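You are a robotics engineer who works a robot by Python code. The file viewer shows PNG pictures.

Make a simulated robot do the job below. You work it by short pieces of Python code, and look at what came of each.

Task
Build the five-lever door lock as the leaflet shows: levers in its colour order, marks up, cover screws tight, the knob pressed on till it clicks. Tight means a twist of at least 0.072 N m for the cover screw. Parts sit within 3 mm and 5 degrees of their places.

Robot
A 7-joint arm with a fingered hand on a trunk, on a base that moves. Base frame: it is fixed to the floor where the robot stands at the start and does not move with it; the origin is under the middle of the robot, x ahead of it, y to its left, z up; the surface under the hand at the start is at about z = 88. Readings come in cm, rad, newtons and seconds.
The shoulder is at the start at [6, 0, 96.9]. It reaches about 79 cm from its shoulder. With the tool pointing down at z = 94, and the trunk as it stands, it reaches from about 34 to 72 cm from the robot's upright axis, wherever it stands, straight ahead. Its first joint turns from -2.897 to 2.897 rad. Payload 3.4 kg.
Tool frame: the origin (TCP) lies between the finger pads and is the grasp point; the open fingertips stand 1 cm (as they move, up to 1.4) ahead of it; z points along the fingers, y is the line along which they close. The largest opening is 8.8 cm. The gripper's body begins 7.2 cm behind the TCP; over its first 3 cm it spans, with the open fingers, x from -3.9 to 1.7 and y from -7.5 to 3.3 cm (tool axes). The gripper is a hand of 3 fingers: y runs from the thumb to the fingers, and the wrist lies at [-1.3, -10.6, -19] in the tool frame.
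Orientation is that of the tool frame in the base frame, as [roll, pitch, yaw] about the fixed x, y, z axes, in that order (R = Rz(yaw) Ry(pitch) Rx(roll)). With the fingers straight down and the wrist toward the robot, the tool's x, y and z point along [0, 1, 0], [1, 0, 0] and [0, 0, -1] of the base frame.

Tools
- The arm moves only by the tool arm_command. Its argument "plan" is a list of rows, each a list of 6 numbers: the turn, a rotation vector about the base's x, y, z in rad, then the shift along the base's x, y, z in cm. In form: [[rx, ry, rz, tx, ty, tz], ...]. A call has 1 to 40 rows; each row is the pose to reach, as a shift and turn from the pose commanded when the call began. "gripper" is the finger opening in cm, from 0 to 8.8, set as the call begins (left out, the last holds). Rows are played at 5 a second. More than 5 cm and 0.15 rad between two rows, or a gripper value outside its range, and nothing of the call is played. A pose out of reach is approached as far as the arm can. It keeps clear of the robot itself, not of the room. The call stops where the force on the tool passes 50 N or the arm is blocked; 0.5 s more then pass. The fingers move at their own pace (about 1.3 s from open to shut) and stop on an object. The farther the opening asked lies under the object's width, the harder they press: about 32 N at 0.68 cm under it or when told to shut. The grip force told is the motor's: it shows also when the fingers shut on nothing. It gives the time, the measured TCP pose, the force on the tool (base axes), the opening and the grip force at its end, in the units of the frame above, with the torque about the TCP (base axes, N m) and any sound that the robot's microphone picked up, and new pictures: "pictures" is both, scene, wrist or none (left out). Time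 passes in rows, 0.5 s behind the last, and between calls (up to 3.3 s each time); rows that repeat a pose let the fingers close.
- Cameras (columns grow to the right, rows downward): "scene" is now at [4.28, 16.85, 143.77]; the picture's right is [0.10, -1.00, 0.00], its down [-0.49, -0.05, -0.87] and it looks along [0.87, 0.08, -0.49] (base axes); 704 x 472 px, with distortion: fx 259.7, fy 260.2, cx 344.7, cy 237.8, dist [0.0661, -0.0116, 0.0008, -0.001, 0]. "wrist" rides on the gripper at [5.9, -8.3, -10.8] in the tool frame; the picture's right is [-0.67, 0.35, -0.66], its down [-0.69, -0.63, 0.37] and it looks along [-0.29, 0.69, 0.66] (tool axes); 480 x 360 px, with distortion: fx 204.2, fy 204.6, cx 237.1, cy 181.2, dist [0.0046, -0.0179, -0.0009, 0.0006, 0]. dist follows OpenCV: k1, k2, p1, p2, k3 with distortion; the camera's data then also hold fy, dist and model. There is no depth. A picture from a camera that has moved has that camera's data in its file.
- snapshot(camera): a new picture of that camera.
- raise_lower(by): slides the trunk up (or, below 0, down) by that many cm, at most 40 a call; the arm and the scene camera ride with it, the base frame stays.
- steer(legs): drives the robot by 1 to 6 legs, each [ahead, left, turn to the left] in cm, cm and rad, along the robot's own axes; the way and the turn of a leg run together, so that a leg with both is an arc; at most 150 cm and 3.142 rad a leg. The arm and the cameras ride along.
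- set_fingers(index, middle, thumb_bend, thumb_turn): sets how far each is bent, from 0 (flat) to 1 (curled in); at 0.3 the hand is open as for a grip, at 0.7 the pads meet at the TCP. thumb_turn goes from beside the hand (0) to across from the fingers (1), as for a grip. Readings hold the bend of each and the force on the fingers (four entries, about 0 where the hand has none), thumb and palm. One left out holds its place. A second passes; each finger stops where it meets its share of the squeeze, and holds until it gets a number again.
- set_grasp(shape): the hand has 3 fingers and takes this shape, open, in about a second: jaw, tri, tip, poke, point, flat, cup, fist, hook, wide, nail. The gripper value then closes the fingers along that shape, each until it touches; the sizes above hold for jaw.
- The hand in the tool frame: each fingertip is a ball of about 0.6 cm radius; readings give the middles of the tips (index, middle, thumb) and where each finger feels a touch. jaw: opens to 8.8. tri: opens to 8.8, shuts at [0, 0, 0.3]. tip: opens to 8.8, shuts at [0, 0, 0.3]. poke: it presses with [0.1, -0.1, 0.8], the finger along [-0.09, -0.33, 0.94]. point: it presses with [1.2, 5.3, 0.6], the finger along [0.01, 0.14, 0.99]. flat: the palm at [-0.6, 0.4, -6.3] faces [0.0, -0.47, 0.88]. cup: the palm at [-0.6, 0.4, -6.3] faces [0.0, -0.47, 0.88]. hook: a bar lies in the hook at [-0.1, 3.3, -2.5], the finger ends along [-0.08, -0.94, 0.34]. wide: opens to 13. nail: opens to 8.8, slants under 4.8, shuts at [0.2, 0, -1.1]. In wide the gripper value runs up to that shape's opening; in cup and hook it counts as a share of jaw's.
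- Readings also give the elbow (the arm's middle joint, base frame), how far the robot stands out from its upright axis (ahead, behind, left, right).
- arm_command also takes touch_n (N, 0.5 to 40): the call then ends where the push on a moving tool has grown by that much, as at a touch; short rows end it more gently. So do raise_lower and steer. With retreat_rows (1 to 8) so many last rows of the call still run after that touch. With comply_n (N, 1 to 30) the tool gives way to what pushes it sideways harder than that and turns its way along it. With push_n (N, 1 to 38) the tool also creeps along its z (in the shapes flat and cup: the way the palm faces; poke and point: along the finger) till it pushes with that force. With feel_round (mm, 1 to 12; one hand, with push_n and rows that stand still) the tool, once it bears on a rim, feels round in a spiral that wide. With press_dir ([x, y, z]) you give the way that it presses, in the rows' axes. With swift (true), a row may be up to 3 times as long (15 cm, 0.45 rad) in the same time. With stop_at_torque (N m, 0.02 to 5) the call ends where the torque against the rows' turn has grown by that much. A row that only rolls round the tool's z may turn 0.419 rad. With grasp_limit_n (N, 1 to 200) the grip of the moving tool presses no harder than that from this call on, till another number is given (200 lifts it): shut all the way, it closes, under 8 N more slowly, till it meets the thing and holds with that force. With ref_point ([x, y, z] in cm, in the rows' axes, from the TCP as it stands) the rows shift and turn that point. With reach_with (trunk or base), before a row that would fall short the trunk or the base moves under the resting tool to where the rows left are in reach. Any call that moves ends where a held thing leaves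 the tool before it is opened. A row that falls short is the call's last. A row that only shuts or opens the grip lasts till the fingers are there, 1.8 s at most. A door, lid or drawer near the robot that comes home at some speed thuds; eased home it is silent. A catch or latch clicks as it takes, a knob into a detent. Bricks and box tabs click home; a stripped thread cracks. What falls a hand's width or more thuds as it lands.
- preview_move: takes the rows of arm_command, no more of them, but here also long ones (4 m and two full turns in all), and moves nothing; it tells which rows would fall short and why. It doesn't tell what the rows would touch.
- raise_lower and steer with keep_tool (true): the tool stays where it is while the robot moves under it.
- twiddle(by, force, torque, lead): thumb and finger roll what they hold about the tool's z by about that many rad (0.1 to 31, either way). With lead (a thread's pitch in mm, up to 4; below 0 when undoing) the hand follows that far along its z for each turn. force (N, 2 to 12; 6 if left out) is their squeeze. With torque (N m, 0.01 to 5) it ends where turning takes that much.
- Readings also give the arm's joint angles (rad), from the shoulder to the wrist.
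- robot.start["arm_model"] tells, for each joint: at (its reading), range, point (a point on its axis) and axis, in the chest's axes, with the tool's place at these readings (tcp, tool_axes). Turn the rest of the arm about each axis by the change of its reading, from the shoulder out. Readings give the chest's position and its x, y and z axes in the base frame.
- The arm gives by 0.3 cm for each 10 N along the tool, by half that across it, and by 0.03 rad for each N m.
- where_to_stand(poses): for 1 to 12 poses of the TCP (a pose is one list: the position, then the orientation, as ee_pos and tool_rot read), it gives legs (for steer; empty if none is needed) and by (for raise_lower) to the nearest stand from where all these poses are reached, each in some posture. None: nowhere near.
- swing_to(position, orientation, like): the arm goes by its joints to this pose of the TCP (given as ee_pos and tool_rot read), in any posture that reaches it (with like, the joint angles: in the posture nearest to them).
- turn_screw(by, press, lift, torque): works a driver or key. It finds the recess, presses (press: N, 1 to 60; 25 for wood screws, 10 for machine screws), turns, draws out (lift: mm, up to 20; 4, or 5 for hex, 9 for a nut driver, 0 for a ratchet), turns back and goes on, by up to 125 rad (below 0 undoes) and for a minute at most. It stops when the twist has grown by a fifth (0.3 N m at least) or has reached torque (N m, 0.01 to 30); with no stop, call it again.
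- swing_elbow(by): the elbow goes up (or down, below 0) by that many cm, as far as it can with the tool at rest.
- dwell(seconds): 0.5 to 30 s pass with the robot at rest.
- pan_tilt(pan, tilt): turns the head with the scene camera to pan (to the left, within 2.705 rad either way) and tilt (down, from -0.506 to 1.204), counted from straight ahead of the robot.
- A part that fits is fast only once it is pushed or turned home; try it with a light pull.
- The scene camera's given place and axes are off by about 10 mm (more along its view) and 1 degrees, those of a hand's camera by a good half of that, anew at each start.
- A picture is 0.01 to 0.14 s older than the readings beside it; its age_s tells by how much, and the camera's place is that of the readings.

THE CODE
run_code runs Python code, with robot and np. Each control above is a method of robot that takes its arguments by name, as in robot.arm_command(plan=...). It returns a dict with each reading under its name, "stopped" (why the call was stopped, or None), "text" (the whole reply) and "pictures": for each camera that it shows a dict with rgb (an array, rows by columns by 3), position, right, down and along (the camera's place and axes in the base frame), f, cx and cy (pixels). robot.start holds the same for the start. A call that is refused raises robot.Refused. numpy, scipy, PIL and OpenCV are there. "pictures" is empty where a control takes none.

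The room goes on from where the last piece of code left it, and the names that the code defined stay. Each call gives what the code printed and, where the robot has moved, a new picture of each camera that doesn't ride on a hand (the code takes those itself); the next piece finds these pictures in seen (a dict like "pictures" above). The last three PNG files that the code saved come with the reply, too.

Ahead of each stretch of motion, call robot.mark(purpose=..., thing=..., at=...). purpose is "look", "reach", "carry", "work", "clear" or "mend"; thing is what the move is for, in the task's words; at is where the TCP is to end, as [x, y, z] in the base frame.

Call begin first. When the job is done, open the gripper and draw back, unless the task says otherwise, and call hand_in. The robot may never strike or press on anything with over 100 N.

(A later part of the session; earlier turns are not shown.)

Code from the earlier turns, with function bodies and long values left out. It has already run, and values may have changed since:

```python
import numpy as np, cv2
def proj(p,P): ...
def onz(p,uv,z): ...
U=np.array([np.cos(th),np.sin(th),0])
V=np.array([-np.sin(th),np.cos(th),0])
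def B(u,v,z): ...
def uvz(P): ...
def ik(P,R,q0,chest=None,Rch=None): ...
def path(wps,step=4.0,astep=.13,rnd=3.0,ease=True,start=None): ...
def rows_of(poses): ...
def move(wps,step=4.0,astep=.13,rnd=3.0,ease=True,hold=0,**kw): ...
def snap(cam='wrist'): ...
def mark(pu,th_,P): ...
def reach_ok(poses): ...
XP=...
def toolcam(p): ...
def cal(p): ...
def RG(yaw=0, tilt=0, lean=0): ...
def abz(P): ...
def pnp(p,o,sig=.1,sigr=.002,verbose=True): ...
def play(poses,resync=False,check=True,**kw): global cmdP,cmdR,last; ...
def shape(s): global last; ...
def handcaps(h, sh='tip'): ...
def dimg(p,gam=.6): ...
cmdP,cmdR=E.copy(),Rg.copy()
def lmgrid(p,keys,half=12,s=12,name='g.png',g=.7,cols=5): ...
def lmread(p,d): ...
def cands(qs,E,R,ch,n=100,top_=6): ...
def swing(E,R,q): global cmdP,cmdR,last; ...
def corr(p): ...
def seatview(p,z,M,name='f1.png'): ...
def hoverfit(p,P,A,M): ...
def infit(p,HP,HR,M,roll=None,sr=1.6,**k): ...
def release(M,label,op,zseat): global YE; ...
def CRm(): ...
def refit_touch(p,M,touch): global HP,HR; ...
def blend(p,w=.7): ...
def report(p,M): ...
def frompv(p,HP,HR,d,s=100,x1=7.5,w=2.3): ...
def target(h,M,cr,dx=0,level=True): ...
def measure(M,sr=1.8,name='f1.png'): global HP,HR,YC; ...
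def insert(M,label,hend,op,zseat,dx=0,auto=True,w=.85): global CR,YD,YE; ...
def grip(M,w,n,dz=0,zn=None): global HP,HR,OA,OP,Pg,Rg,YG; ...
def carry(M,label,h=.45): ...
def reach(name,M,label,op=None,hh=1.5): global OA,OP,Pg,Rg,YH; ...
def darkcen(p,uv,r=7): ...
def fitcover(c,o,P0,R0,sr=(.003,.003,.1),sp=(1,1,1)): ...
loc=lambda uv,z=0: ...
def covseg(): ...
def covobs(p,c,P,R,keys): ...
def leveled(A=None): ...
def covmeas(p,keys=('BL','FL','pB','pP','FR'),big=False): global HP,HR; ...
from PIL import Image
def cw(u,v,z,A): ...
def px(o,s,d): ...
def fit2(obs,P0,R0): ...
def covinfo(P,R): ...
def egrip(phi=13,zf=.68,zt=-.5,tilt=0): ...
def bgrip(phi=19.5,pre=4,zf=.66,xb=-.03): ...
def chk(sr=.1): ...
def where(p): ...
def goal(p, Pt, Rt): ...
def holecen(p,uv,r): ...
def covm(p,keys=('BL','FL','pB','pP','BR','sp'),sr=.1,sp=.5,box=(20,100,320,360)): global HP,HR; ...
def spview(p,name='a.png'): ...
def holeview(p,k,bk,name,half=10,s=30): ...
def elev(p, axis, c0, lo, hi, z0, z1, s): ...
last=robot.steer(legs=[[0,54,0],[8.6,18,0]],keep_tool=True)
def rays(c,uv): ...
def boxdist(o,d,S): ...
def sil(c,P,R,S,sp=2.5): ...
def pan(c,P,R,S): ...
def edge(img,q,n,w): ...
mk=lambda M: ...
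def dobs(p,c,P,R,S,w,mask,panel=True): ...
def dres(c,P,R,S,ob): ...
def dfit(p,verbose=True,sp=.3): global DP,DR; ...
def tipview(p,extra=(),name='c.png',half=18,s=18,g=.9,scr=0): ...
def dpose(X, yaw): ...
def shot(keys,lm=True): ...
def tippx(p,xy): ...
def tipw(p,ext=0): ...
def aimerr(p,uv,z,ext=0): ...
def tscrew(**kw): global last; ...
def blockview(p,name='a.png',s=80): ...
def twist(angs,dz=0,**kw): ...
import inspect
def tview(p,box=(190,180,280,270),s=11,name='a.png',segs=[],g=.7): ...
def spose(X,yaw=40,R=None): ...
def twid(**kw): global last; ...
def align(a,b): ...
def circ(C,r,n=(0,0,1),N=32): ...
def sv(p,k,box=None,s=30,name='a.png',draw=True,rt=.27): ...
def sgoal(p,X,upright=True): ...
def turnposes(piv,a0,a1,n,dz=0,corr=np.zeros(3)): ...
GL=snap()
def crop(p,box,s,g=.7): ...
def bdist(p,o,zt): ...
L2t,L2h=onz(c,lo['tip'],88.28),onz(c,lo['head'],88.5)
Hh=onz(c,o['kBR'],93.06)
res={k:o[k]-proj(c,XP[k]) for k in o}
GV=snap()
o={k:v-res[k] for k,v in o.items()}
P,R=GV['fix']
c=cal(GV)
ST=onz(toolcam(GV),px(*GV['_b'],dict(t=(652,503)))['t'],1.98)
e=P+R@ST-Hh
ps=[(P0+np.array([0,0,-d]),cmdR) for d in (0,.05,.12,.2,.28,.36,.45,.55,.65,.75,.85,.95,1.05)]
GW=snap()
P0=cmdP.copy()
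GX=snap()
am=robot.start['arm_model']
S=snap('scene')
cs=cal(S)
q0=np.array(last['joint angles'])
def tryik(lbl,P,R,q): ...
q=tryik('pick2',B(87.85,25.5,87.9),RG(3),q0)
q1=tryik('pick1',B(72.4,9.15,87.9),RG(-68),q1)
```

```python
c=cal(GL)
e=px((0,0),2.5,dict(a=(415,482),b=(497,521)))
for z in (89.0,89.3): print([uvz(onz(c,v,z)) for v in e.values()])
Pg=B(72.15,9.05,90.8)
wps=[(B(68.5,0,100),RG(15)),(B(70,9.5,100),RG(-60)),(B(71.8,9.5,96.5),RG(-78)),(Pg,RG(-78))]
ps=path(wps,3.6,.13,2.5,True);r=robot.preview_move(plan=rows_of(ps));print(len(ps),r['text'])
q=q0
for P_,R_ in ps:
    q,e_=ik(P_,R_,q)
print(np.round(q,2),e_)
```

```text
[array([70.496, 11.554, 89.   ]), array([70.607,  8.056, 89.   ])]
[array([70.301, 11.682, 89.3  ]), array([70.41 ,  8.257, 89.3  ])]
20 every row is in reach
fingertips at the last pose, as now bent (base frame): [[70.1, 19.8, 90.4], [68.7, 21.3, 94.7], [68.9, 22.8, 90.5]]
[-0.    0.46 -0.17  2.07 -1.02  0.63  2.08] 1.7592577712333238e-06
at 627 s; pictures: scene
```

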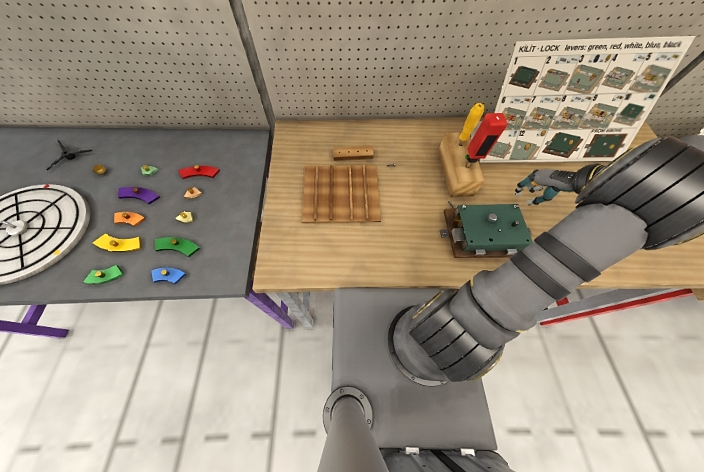

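```python
mark('mend','cover screw',B(72.15,9.05,87.8))
shape('nail')
wps=[(B(68.5,0,100),RG(15)),(B(70,9.5,100),RG(-60)),(B(71.8,9.4,97.5),RG(-78)),(B(72.0,9.15,93.5),RG(-78))]
move(wps,step=3.6,rnd=2.5,gripper=1.6,grasp_limit_n=5)
GY=snap();GY['fix']=((GY['ee']+cmdP)/2,GY['R']);print(GY['tips'],GY['q'])
Image.fromarray(cv2.resize(dimg(GY,.7)['rgb'],None,fx=2.5,fy=2.5,interpolation=cv2.INTER_CUBIC)).save('c.png')
tview(GY,box=(160,170,290,270),s=8);
```

```text
t 632.9 uvz [71.912  9.04  93.38 ] rot [ -0.1  -0.1 -77.8] F [ 0.3  0.1 -0.6] M [-0.01  0.03  0.  ] w 1.67 g 0.1 ff [0.1, 0.1, 0.0, 0.0, 0.1, 0.1]
   ee-cmd [-0.088 -0.11  -0.12 ]
[[ 0.31  1.39 -1.06]
 [-0.79 -0.26 -4.  ]
 [ 0.23 -1.45 -1.22]] [-0.075  0.391 -0.246  2.084 -0.934  0.651  1.969]
at 633 s; pictures: scene, c.png, a.png
```

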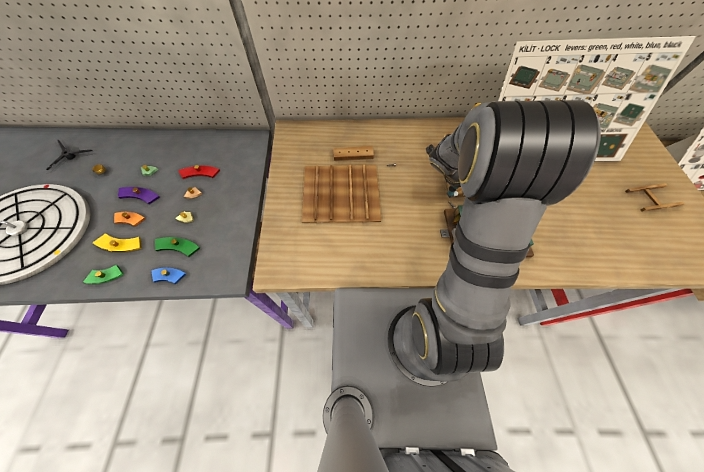

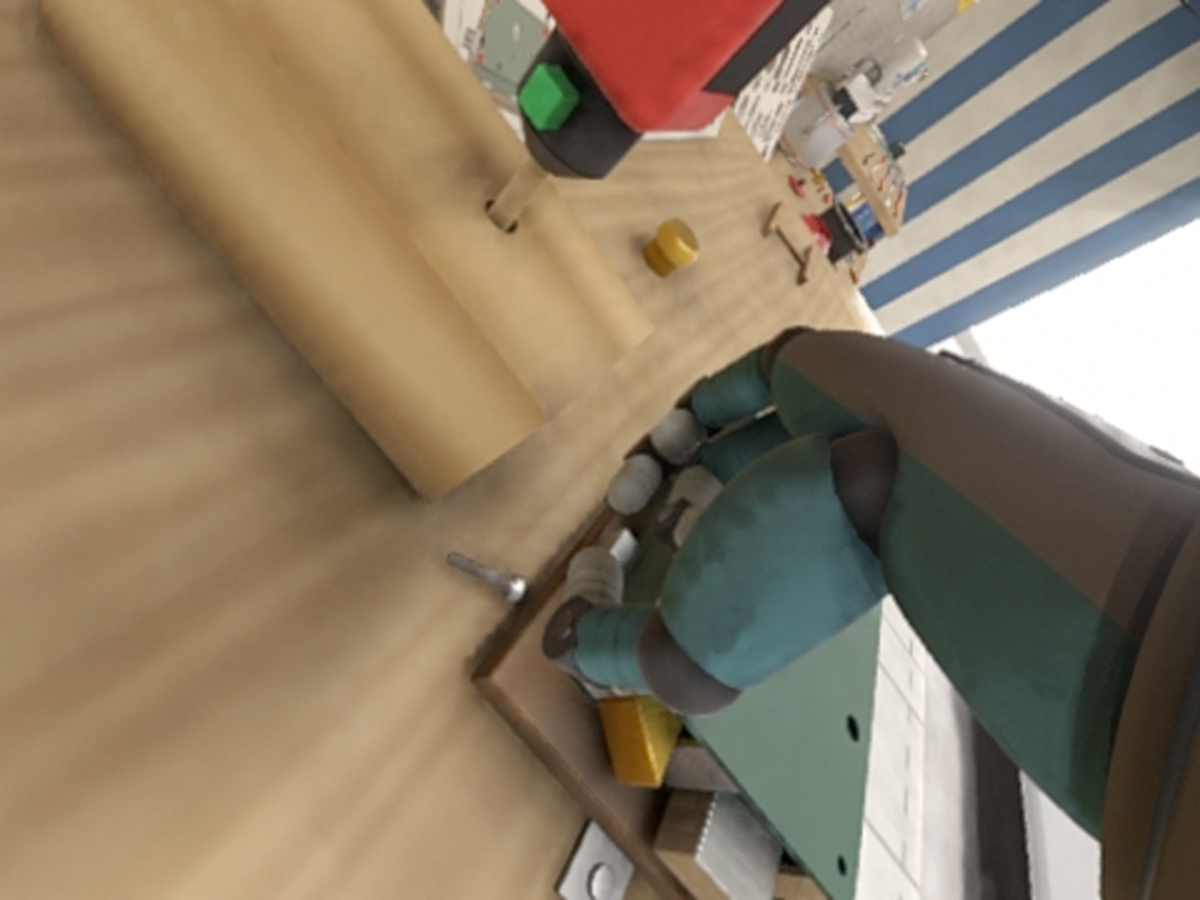

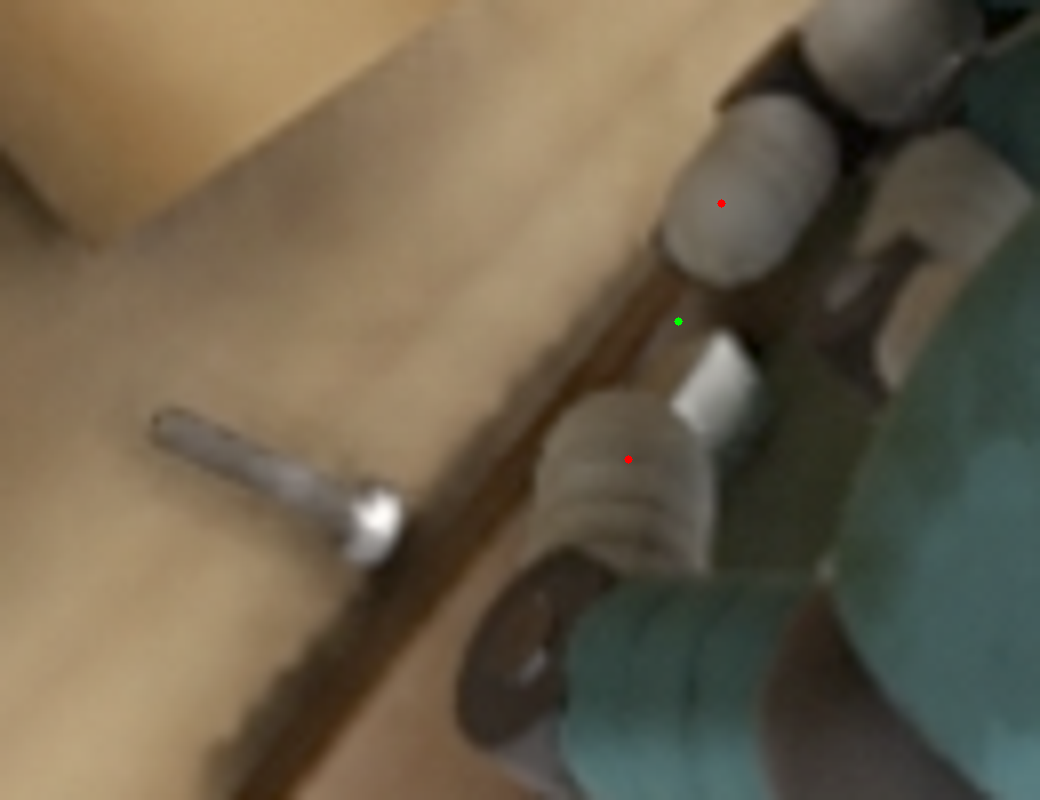

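```python
c=cal(GY);o=px((160,170),8,dict(t=(155,422),h=(390,534)))
L1t,L1h=onz(c,o['t'],88.28),onz(c,o['h'],88.52);s1=(L1t-L1h);print(uvz(L1t),uvz(L1h),np.linalg.norm(s1),np.degrees(np.arctan2(*uvz(s1)[1::-1])))
s1[2]=0;s1/=np.linalg.norm(s1)
Rg=RG(-75);G=L1h+s1*1.15;G[2]=0
off=cmdP-GY['fix'][0];Pg=G-Rg@np.array([.27,-.03,0])+np.array([off[0],off[1],0]);print(uvz(Pg))
ps=[(Pg+np.array([0,0,z]),Rg) for z in (92.8,91.8,90.8,89.8,89.0,88.5,88.2,88.0,87.85,87.7,87.55,87.4,87.25)]
play(ps,touch_n=2.0)
GZ=snap();GZ['fix']=((GZ['ee']+cmdP)/2,GZ['R']);print(GZ['tips']);tview(GZ,box=(200,170,290,260),s=11);
```

```text
[73.645  9.905 88.28 ] [71.014  8.714 88.52 ] 2.8980740260274804 24.351793212246225
[71.852  9.144  0.   ]
t 636.9 uvz [71.883  9.045 87.67 ] rot [ -0.1  -0.3 -74.9] F [0.8 0.7 2.6] M [-0.05 -0.01  0.  ] w 1.67 g 0.1 ff [1.0, 0.1, 0.0, 0.0, 2.5, 0.0]
   > touch: [[0.52, 1.07, -0.38], -, [-0.03, -1.14, -0.42]]
   > stopped in row 13: the force on the tool changed by as much as was asked
   ee-cmd [ 0.031 -0.099  0.   ]
[[ 0.24  1.44 -0.94]
 [-0.79 -0.26 -4.  ]
 [ 0.2  -1.46 -1.09]]
at 637 s; pictures: scene, a.png
```

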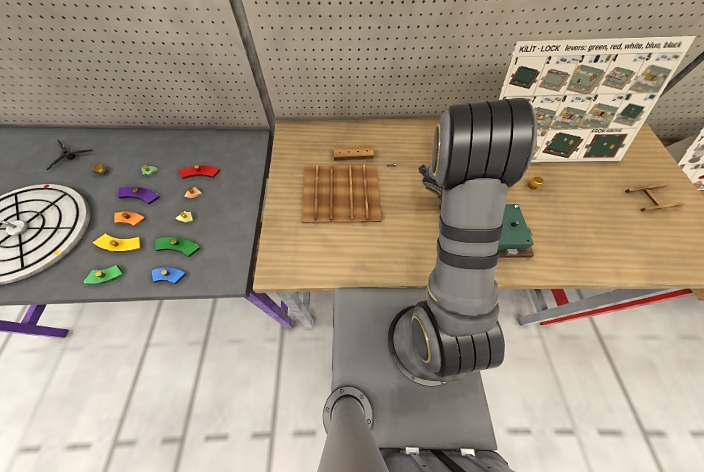

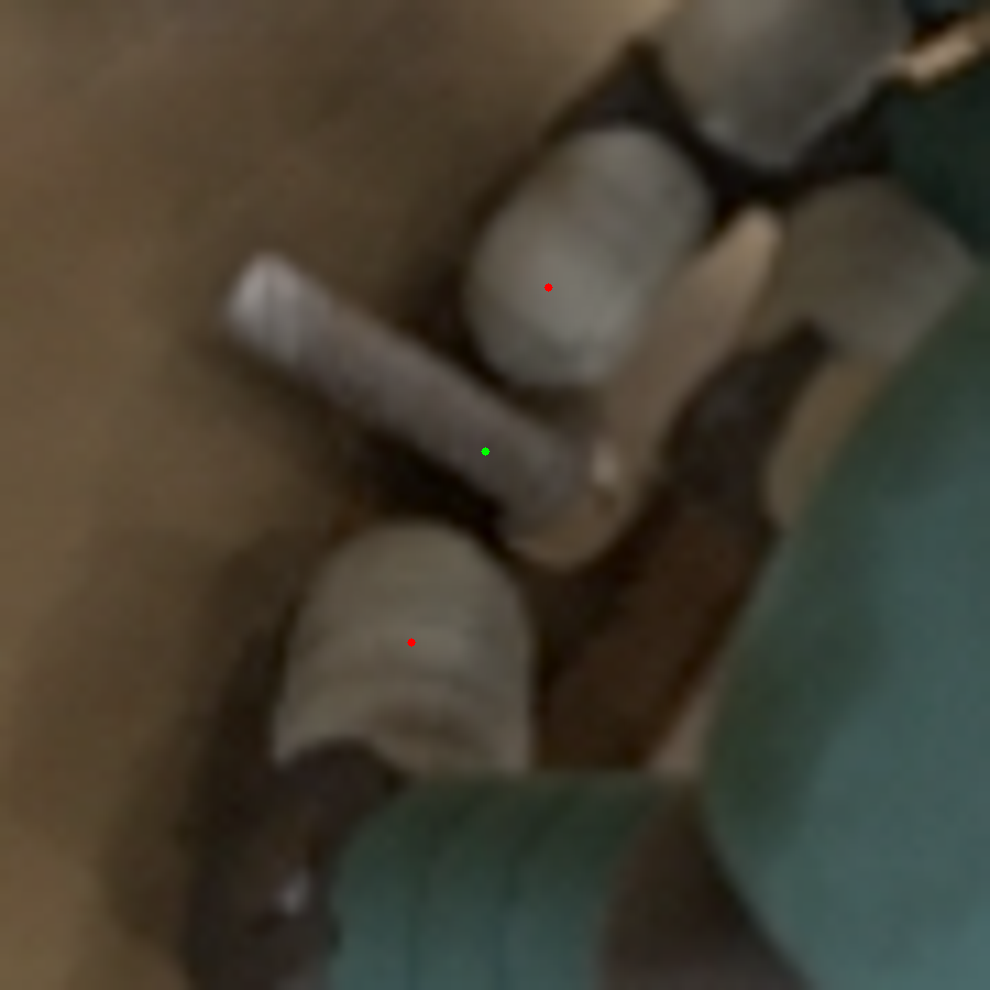

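```python
play([(cmdP,cmdR)]*5,gripper=0.0,grasp_limit_n=5,push_n=3)
print(last['fingertips'])
H0=snap();H0['fix']=(H0['ee'],H0['R']);tview(H0,box=(200,170,290,260),s=11,name='b.png',g=.55)
if last.get('touch') and last['touch'][0] and last['touch'][2] and not last['stopped']:
    P0=cmdP.copy();play([(P0+np.array([0,0,z]),Rg) for z in (.4,1.2,1.8)])
H1=snap();H1['fix']=((H1['ee']+cmdP)/2,H1['R']);print(H1['tips']);tview(H1,box=(200,170,290,260),s=11,g=.55);
```

```text
t 638.5 uvz [71.844  9.113 87.43 ] rot [ -0.2  -0.2 -75. ] F [1.  0.5 1.8] M [ 0.    0.01 -0.05] w 0.0 g 4.3 ff [3.6, 0.1, 0.1, 0.0, 5.1, 0.0]
   > mean force: [1.49, 0.87, 2.04]
   > touch: [[0.39, -0.09, -0.93], -, [0.34, -0.37, -1.01]]
   ee-cmd [0. 0. 0.]
[[0.41, 0.27, -1.05], [-0.67, -0.33, -4.32], [0.35, -0.9, -1.19]]
t 639.5 uvz [71.762  9.107 89.28 ] rot [  0.3   0.1 -75.1] F [ 0.7 -0.   0.3] M [ 0.02 -0.01 -0.01] w 0.0 g 3.1 ff [2.1, 0.1, 0.0, 0.0, 1.8, 0.0]
   > touch: [[0.2, -0.14, -0.71], -, [0.24, -0.34, -0.68]]
   ee-cmd [-0.082 -0.006  0.05 ]
[[ 0.45  0.37 -1.09]
 [-0.71 -0.29 -4.54]
 [ 0.36 -0.78 -1.2 ]]
at 640 s; pictures: scene, b.png, a.png
```

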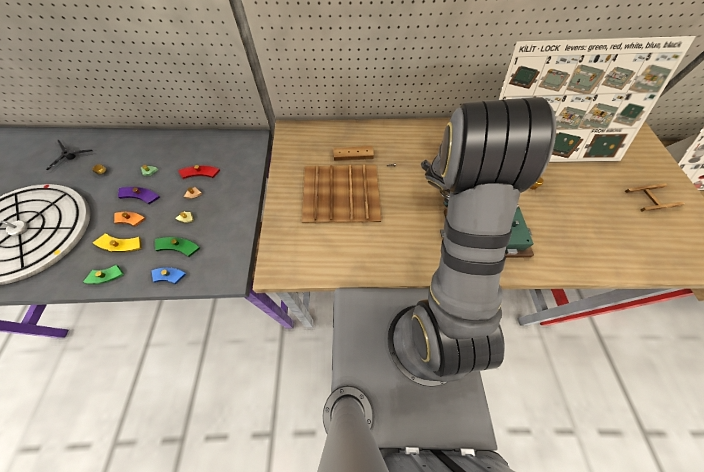

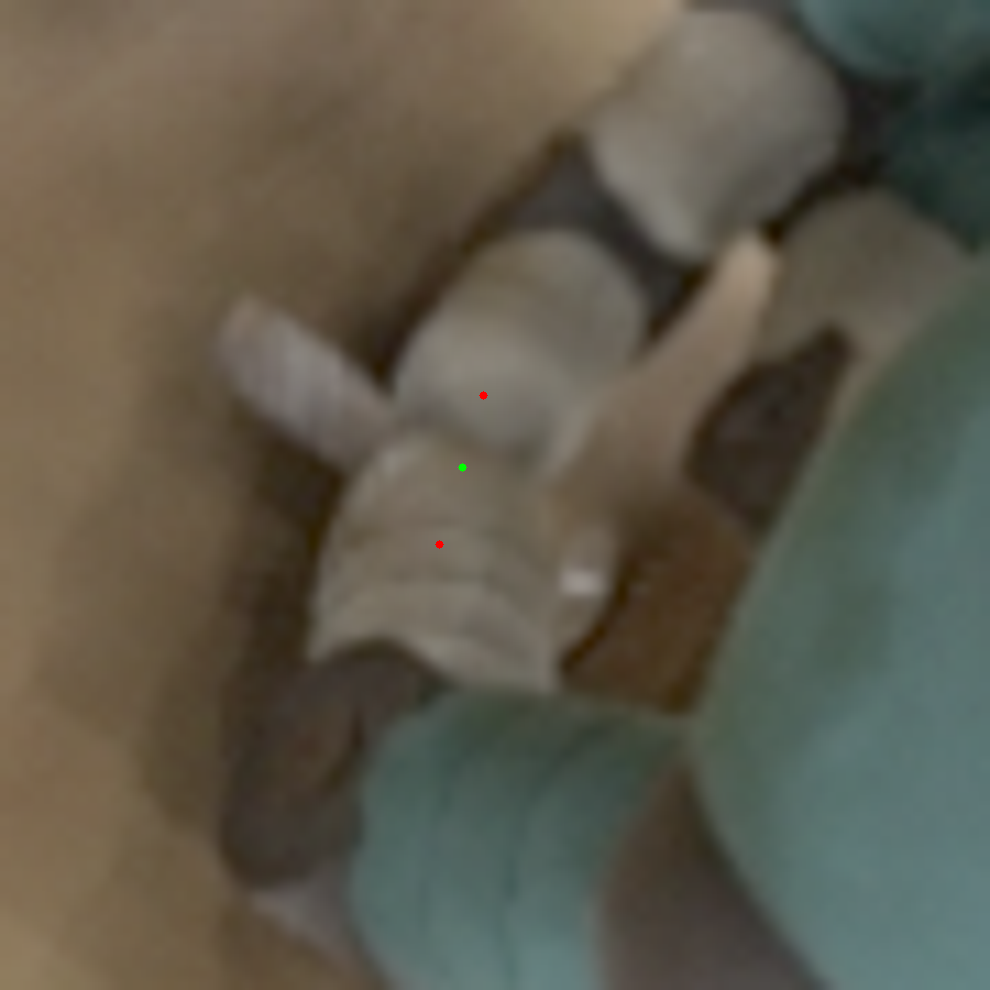

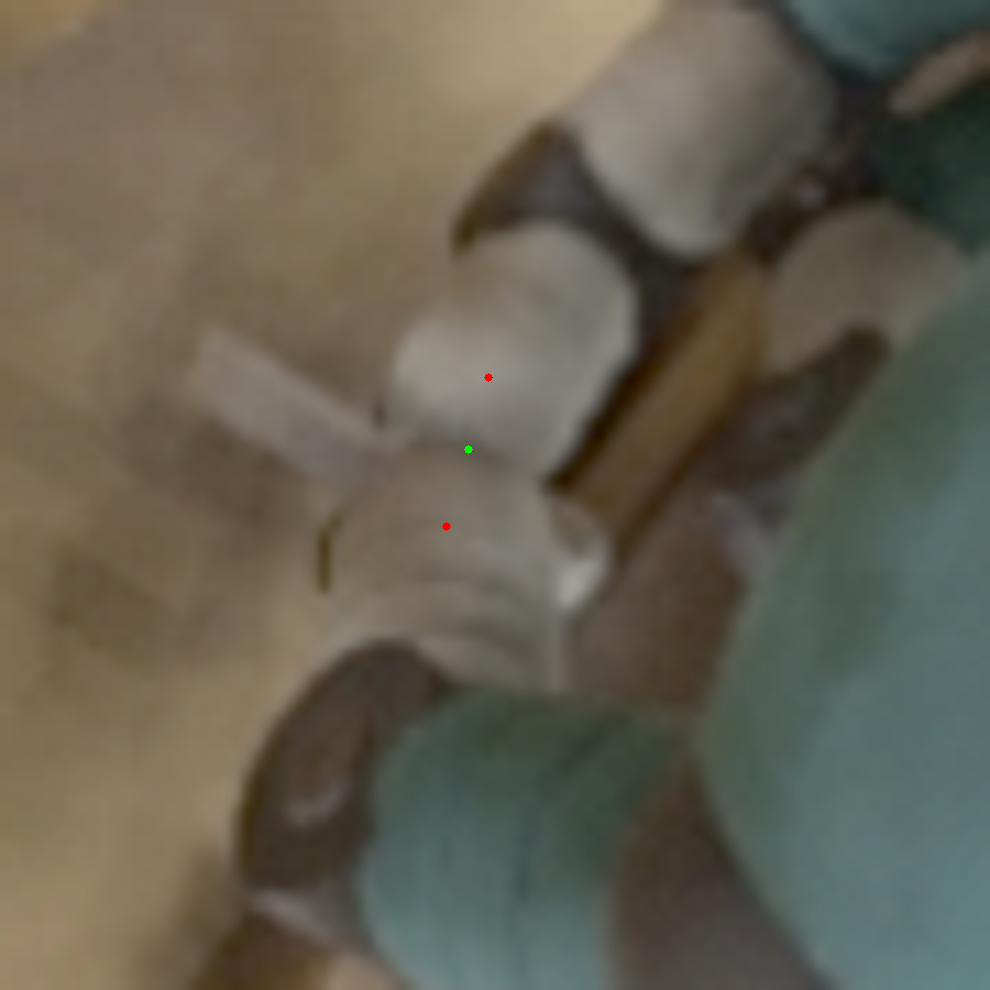

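```python
mark('mend','cover screw',B(76.5,24,87.7))
RA=RG(-47)
move([(B(72.0,15.5,89.3),Rg),(B(76.5,24,89.0),RA),(B(76.5,24,88.1),RA)],step=2.5,rnd=2.0)
if not last['stopped']:
    P0=cmdP.copy();play([(P0-np.array([0,0,z]),RA) for z in (.15,.3,.45,.6,.75)],touch_n=1.5)
H2=snap();H2['fix']=((H2['ee']+cmdP)/2,H2['R']);print(H2['tips'],H2['q']);tview(H2,box=(200,170,290,260),s=11,g=.55);
```

```text
t 642.5 uvz [76.485 23.861 88.06 ] rot [ -0.1   0.2 -47.2] F [ 0.1 -0.3 -0.6] M [ 0.01 -0.01  0.01] w 0.0 g 3.3 ff [2.0, 0.0, 0.0, 0.0, 1.9, 0.0]
   > touch: [[0.27, -0.17, -0.64], -, [0.34, -0.39, -0.72]]
   ee-cmd [-0.015 -0.139 -0.04 ]
t 644.0 uvz [76.456 23.866 87.63 ] rot [ -0.1   0.2 -47.2] F [-0.7  0.4  0.8] M [0.02 0.02 0.01] w 0.0 g 2.5 ff [2.3, 0.0, 0.0, 0.1, 2.0, 0.1]
   > touch: [[0.21, -0.12, -0.66], -, [0.35, -0.47, -0.77]]
   > stopped in row 5: the force on the tool changed by as much as was asked
   ee-cmd [-0.044 -0.134  0.   ]
[[ 0.46  0.34 -1.13]
 [-0.71 -0.29 -4.54]
 [ 0.19 -0.9  -1.19]] [-0.403  0.564 -0.241  2.072 -1.204  0.447  2.131]
at 644 s; pictures: scene, a.png
```

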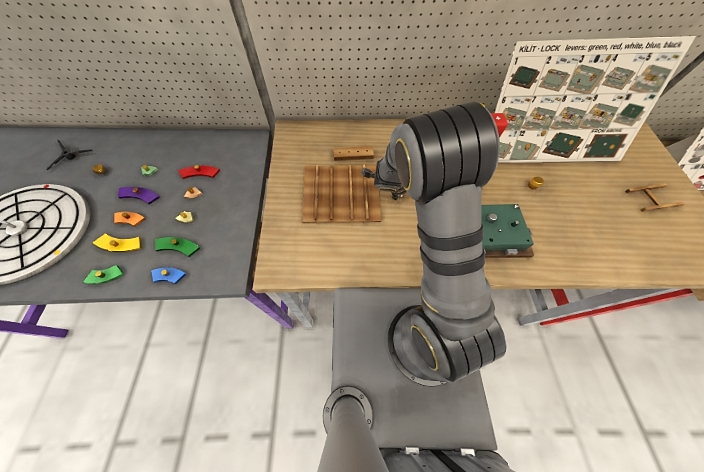

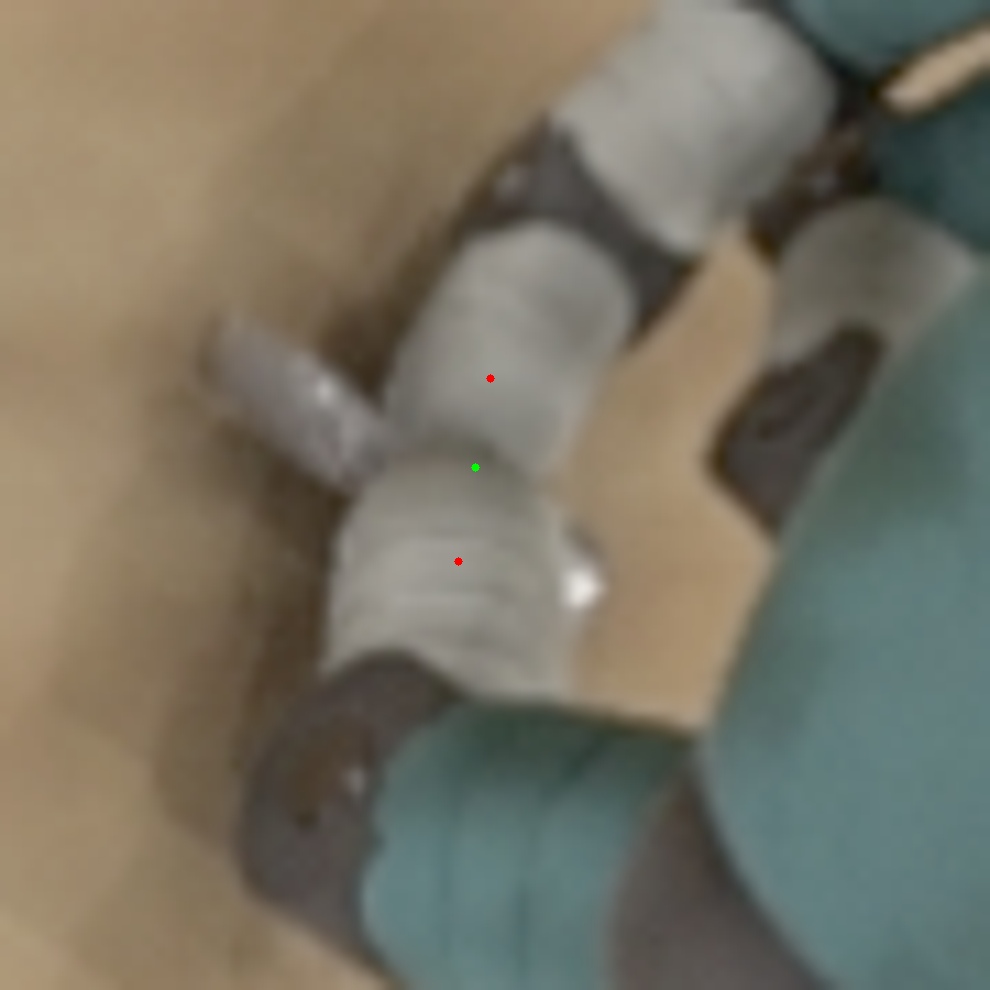

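```python
P0=cmdP.copy()
s2=L2t-L2h;s2[2]=0;s2/=np.linalg.norm(s2);Rg=RG(-5);G=L2h+s2*1.15;G[2]=0
Pg=G-Rg@np.array([.27,-.03,0])
ps=[(P0,RA),(P0+np.array([0,0,.05]),RA),(P0+np.array([0,0,.3]),RA)]+path([(P0+np.array([0,0,2.2]),RA),(Pg+np.array([0,0,90.3]),Rg)],3.0,.12,1.5,True,start=(P0+np.array([0,0,.3]),RA))
q=np.array(last['joint angles'])
for P_,R_ in ps: q,e_=ik(P_,R_,q)
print(np.round(q,2),e_)
mark('mend','cover screw',Pg+np.array([0,0,87.6]))
play(ps,gripper=1.6)
H3=snap();H3['fix']=((H3['ee']+cmdP)/2,H3['R']);print(H3['tips'],H3['q']);tview(H3,box=(170,170,280,260),s=9,g=.6)
Image.fromarray(cv2.resize(dimg(H3,.7)['rgb'],None,fx=2.5,fy=2.5,interpolation=cv2.INTER_CUBIC)).save('c.png')
```

```text
[ 0.21  0.71  0.28  1.68 -1.07  0.22  1.02] 8.959414357898125e-06
t 648.5 uvz [87.905 25.279 90.38 ] rot [ 0.   0.  -4.8] F [0.8 0.8 0.2] M [0.01 0.02 0.02] w 1.65 g 0.1 ff [0.1, 0.0, 0.0, 0.1, 0.0, 0.0]
   ee-cmd [ 0.036 -0.029  0.08 ]
[[ 0.17  1.45 -1.11]
 [-0.69 -0.3  -4.03]
 [ 0.16 -1.53 -1.18]] [ 0.188  0.705  0.25   1.689 -1.042  0.209  1.002]
at 649 s; pictures: scene, a.png, c.png
```

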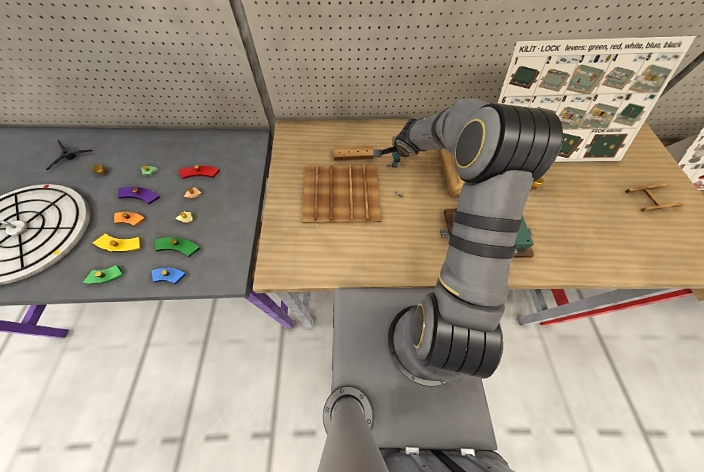

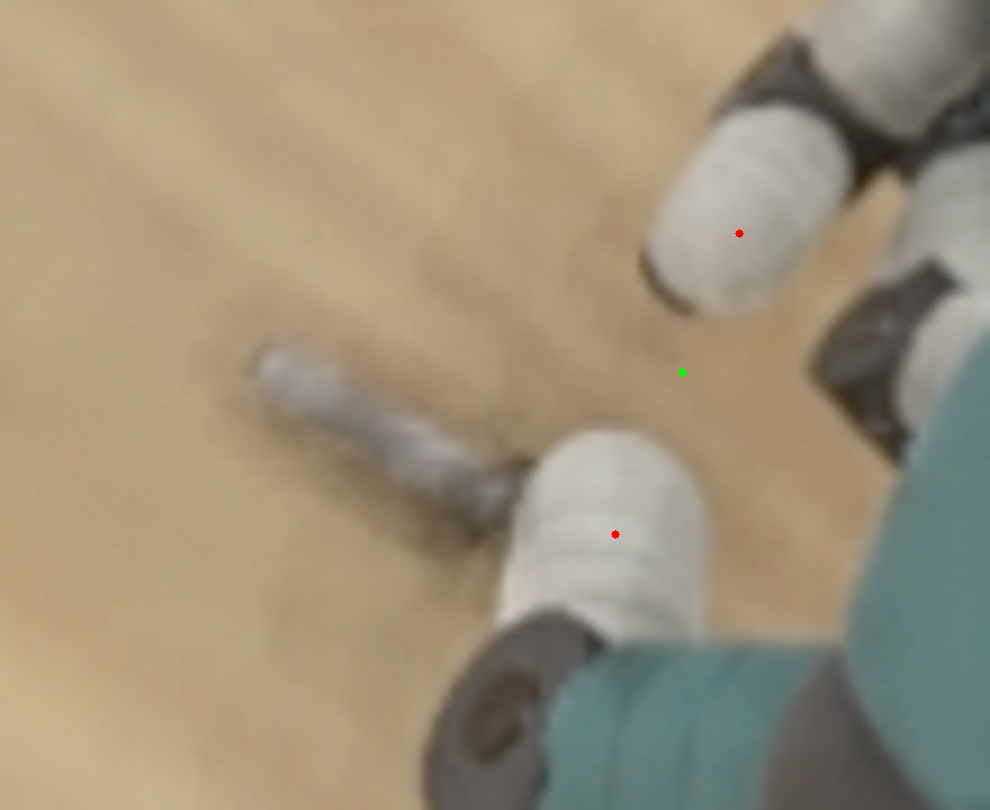

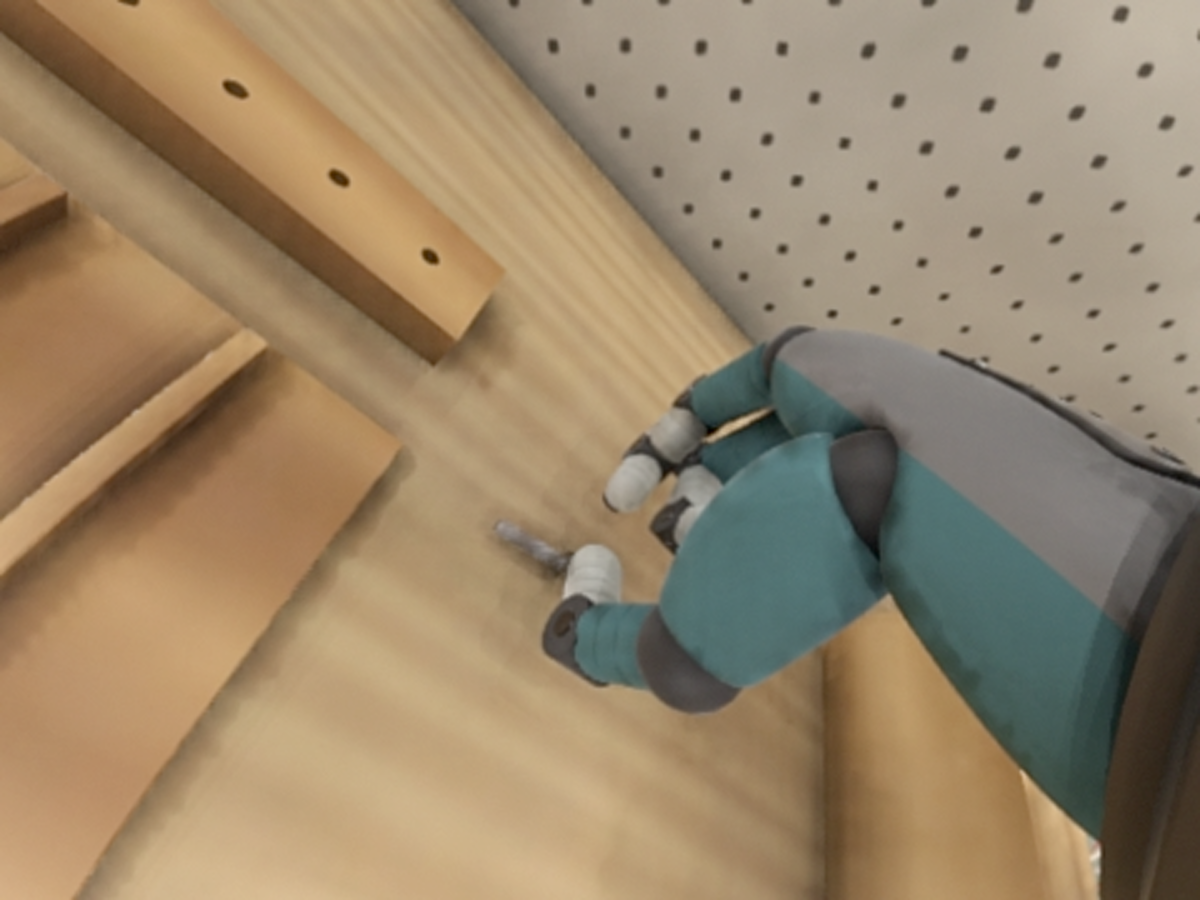

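```python
c=cal(H3);o=px((170,170),9,dict(t=(264,358),n=(495,497)))
t_,n_=onz(c,o['t'],88.28),onz(c,o['n'],88.47);s2=t_-n_;print(uvz(t_),uvz(n_),np.linalg.norm(s2),np.degrees(np.arctan2(*uvz(s2)[1::-1])))
s2[2]=0;s2/=np.linalg.norm(s2);G=t_-s2*1.65;G[2]=0;off=cmdP-H3['fix'][0]
Pg=G-Rg@np.array([.27,-.05,0])+np.array([off[0],off[1],0])
play([(Pg+np.array([0,0,z]),Rg) for z in (89.7,89.0,88.4,88.0,87.8,87.65,87.5,87.35)],touch_n=2.0)
play([(cmdP,cmdR)]*5,gripper=0.0,grasp_limit_n=5,push_n=3)
if last.get('touch') and last['touch'][0] and last['touch'][2] and not last['stopped']:
    P0=cmdP.copy();play([(P0+np.array([0,0,z]),Rg) for z in (.4,1.0)])
H4p=snap();H4p['fix']=((H4p['ee']+cmdP)/2,H4p['R']);print(H4p['tips']);tview(H4p,box=(200,170,290,260),s=11,g=.55)
S=snap('scene');Image.fromarray(crop(S,(375,175,420,215),18)).save('b.png')
```

```text
[87.815 27.234 88.28 ] [87.968 24.876 88.47 ] 2.37023453122334 93.71191989046284
t 651.2 uvz [87.927 25.347 87.59 ] rot [-0.  -0.1 -4.8] F [0.2 0.8 2.8] M [ 0.03 -0.02  0.01] w 1.61 g 0.1 ff [2.5, 0.0, 0.0, 0.1, 0.1, 0.0]
   > touch: [[0.47, 1.0, -0.35], -, -]
   > stopped in row 8: the force on the tool changed by as much as was asked
   ee-cmd [-0.003  0.018  0.   ]
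t 653.5 uvz [87.909 25.299 87.42 ] rot [ 0.   0.  -4.8] F [ 1.8 -0.6  3.8] M [ 0.04  0.01 -0.04] w 0.13 g 5.0 ff [4.9, 0.0, 0.0, 0.0, 3.5, 0.0]
   > mean force: [0.42, 0.33, 2.68]
   > touch: [[0.41, 0.27, -0.95], -, [0.2, -0.42, -1.01]]
   ee-cmd [0. 0. 0.]
t 654.4 uvz [87.951 25.251 88.34 ] rot [ 0.   0.  -4.8] F [-0.5 -0.6  0.3] M [0.01 0.01 0.02] w 0.02 g 5.2 ff [3.7, 0.1, 0.1, 0.0, 3.0, 0.1]
   > touch: [[0.24, -0.11, -0.88], -, [0.32, -0.33, -0.76]]
   ee-cmd [ 0.042 -0.048 -0.08 ]
[[ 0.25  0.25 -1.08]
 [-0.73 -0.29 -4.86]
 [ 0.19 -0.68 -1.23]]
at 654 s; pictures: scene, a.png, b.png
```

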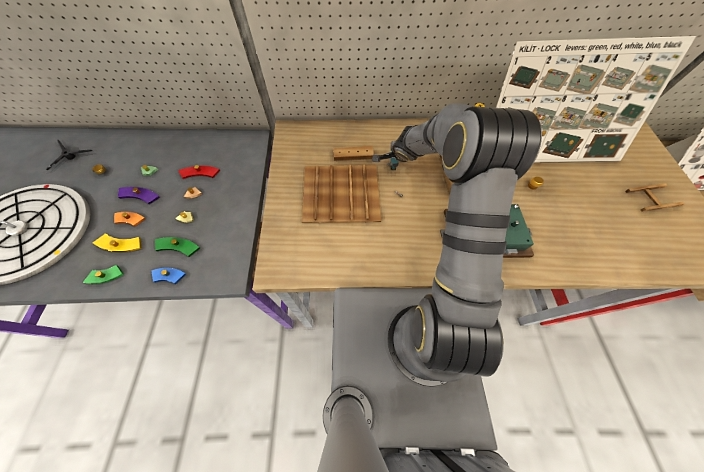

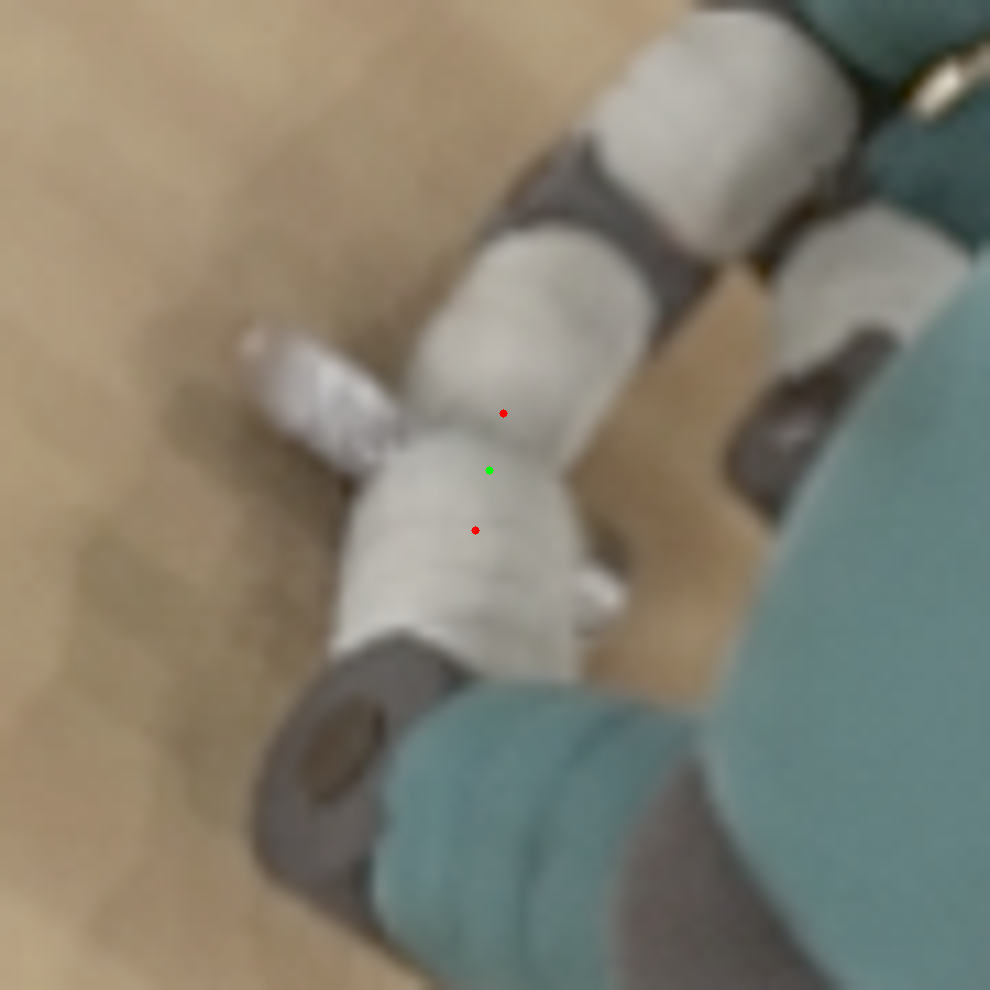

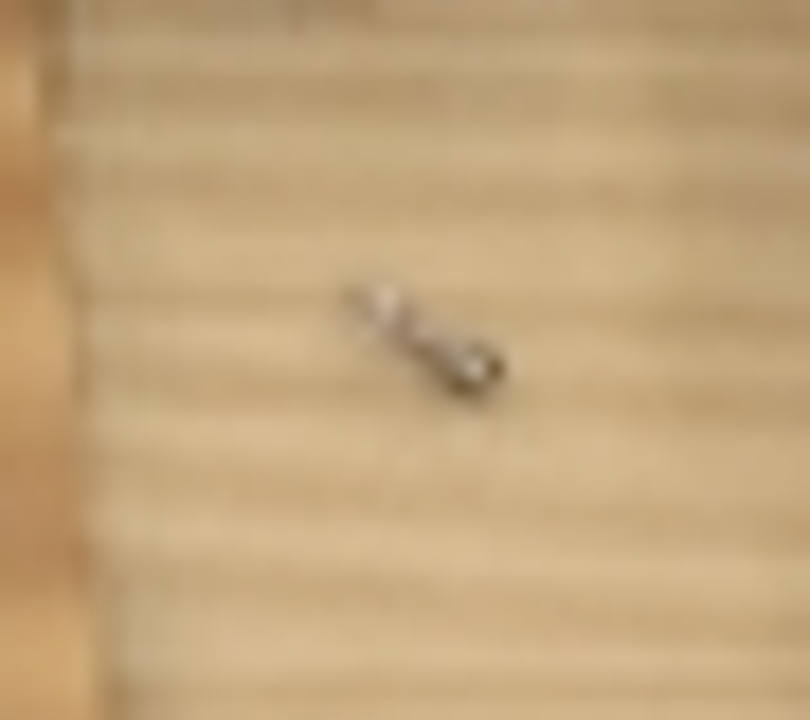

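```python
move([(B(85.5,25.5,88.4),RA),(B(85.5,25.5,88.0),RA)],step=1.5,rnd=.5)
if not last['stopped']:
    P0=cmdP.copy();play([(P0-np.array([0,0,z]),RA) for z in (.15,.3,.45,.6)],touch_n=1.5)
P0=cmdP.copy();play([(P0+np.array([0,0,z]),RA) for z in (0,.05,.3,1.2,2.6,3.6,4.0)],gripper=1.6)
H5=snap();H5['fix']=((H5['ee']+cmdP)/2,H5['R']);print(H5['q'])
Image.fromarray(cv2.resize(dimg(H5,.7)['rgb'],None,fx=2.5,fy=2.5,interpolation=cv2.INTER_CUBIC)).save('c.png')
ch0=np.array(last['chest position'])
for back,left in ((10,0),(14,0),(14,-6)):
    ch=ch0-back*U+left*V
    for Y in (-20,10,40):
        q=np.array(last['joint angles']);worst=0
        A=B(75.8,23.3,88.6)
        seq=path([(A+np.array([0,0,1.]),RG(-47,-58)),(A,RG(-47,-58))],3.6,.12,1,False,start=(cmdP-back*U+left*V,RA))
        for P_,R_ in seq: q,e_=ik(P_,R_,q,chest=ch);worst=max(worst,e_)
        out=[np.round(q,2)]
        for k in ('kFL','kFR'):
            qq=q
            for P_,R_ in path([(A+np.array([0,0,8.]),RG(-40,-30)),(XP[k]+np.array([0,0,6]),RG(Y,26)),(XP[k]+np.array([0,0,1.5]),RG(Y,26))],3.6,.12,1,False,start=(A,RG(-47,-58))): qq,e_=ik(P_,R_,qq,chest=ch);worst=max(worst,e_)
            out.append(np.round(qq,2))
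        print(back,left,Y,round(worst,2),*out)
```

```text
t 656.8 uvz [85.503 25.591 87.96 ] rot [ -0.1   0.1 -46.9] F [-0.4  0.4  0. ] M [-0.02  0.   -0.01] w 0.02 g 4.9 ff [4.1, 0.0, 0.1, 0.0, 3.4, 0.0]
   > touch: [[0.14, -0.09, -0.64], -, [0.34, -0.28, -0.8]]
   ee-cmd [ 0.003  0.091 -0.04 ]
t 658.3 uvz [85.502 25.358 87.7  ] rot [ -0.1   0.1 -46.9] F [-0.5  0.4  0.5] M [ 0.02 -0.01 -0.01] w 0.02 g 4.8 ff [5.8, 0.0, 0.0, 0.0, 5.2, 0.1]
   > touch: [[0.38, -0.11, -0.69], -, [0.38, -0.39, -0.81]]
   > stopped in row 4: the force on the tool changed by as much as was asked
   ee-cmd [ 0.002 -0.142  0.   ]
t 660.9 uvz [85.593 25.413 91.69 ] rot [ -0.1   0.1 -46.9] F [-0.1 -0.4 -0.1] M [0.   0.01 0.  ] w 1.71 g 0.1 ff [0.1, 0.1, 0.1, 0.0, 0.0, 0.1]
   ee-cmd [ 0.093 -0.087 -0.01 ]
[-0.283  0.689 -0.133  1.642 -0.843  0.621  1.667]
10 0 -20 0.0 [-0.61  1.08 -0.76  2.06 -0.18 -0.99  1.97] [-1.03  0.53 -1.29  2.41 -2.21  0.03  2.33] [-0.4   0.69 -1.15  2.17 -1.15 -0.32  1.04]
10 0 10 0.0 [-0.61  1.08 -0.76  2.06 -0.18 -0.99  1.97] [-0.95  0.59 -1.44  2.5  -1.   -0.59  0.59] [-0.18  0.68 -1.13  2.15 -1.23 -0.8   0.58]
10 0 40 0.0 [-0.61  1.08 -0.76  2.06 -0.18 -0.99  1.97] [-0.54  0.53 -1.28  2.4  -1.36 -0.98  0.27] [ 0.06  0.81 -1.09  1.95 -1.45 -1.27  0.32]
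14 0 -20 0.0 [-0.53  1.1  -0.72  1.89 -0.21 -0.88  1.97] [-0.93  0.66 -1.21  2.25 -2.24 -0.08  2.44] [-0.33  0.72 -1.04  2.02 -1.37 -0.24  1.31]
14 0 10 0.0 [-0.53  1.1  -0.72  1.89 -0.21 -0.88  1.97] [-0.73  0.48 -1.17  2.36 -0.98 -0.42  0.54] [-0.09  0.65 -0.96  2.03 -1.28 -0.67  0.65]
14 0 40 0.0 [-0.53  1.1  -0.72  1.89 -0.21 -0.88  1.97] [-0.41  0.51 -1.08  2.27 -1.37 -0.88  0.35] [ 0.11  0.79 -0.96  1.84 -1.48 -1.16  0.41]
14 -6 -20 0.0 [-0.78  1.17 -0.82  1.9  -0.07 -0.79  2.06] [-0.18  0.26 -0.17  2.27 -1.44  0.54  1.49] [ 0.29  0.35 -0.12  2.14 -1.74  0.29  1.44]
14 -6 10 0.0 [-0.78  1.17 -0.82  1.9  -0.07 -0.79  2.06] [ 0.15  0.15 -0.03  2.42 -2.61  0.23  2.06] [ 0.9   0.33  0.31  2.19 -0.77 -0.15 -0.17]
14 -6 40 0.0 [-0.78  1.17 -0.82  1.9  -0.07 -0.79  2.06] [-0.52  0.31 -0.97  2.39 -1.3  -0.62  0.29] [ 0.03  0.57 -0.84  2.05 -1.53 -0.95  0.36]
at 661 s; pictures: scene, c.png
```

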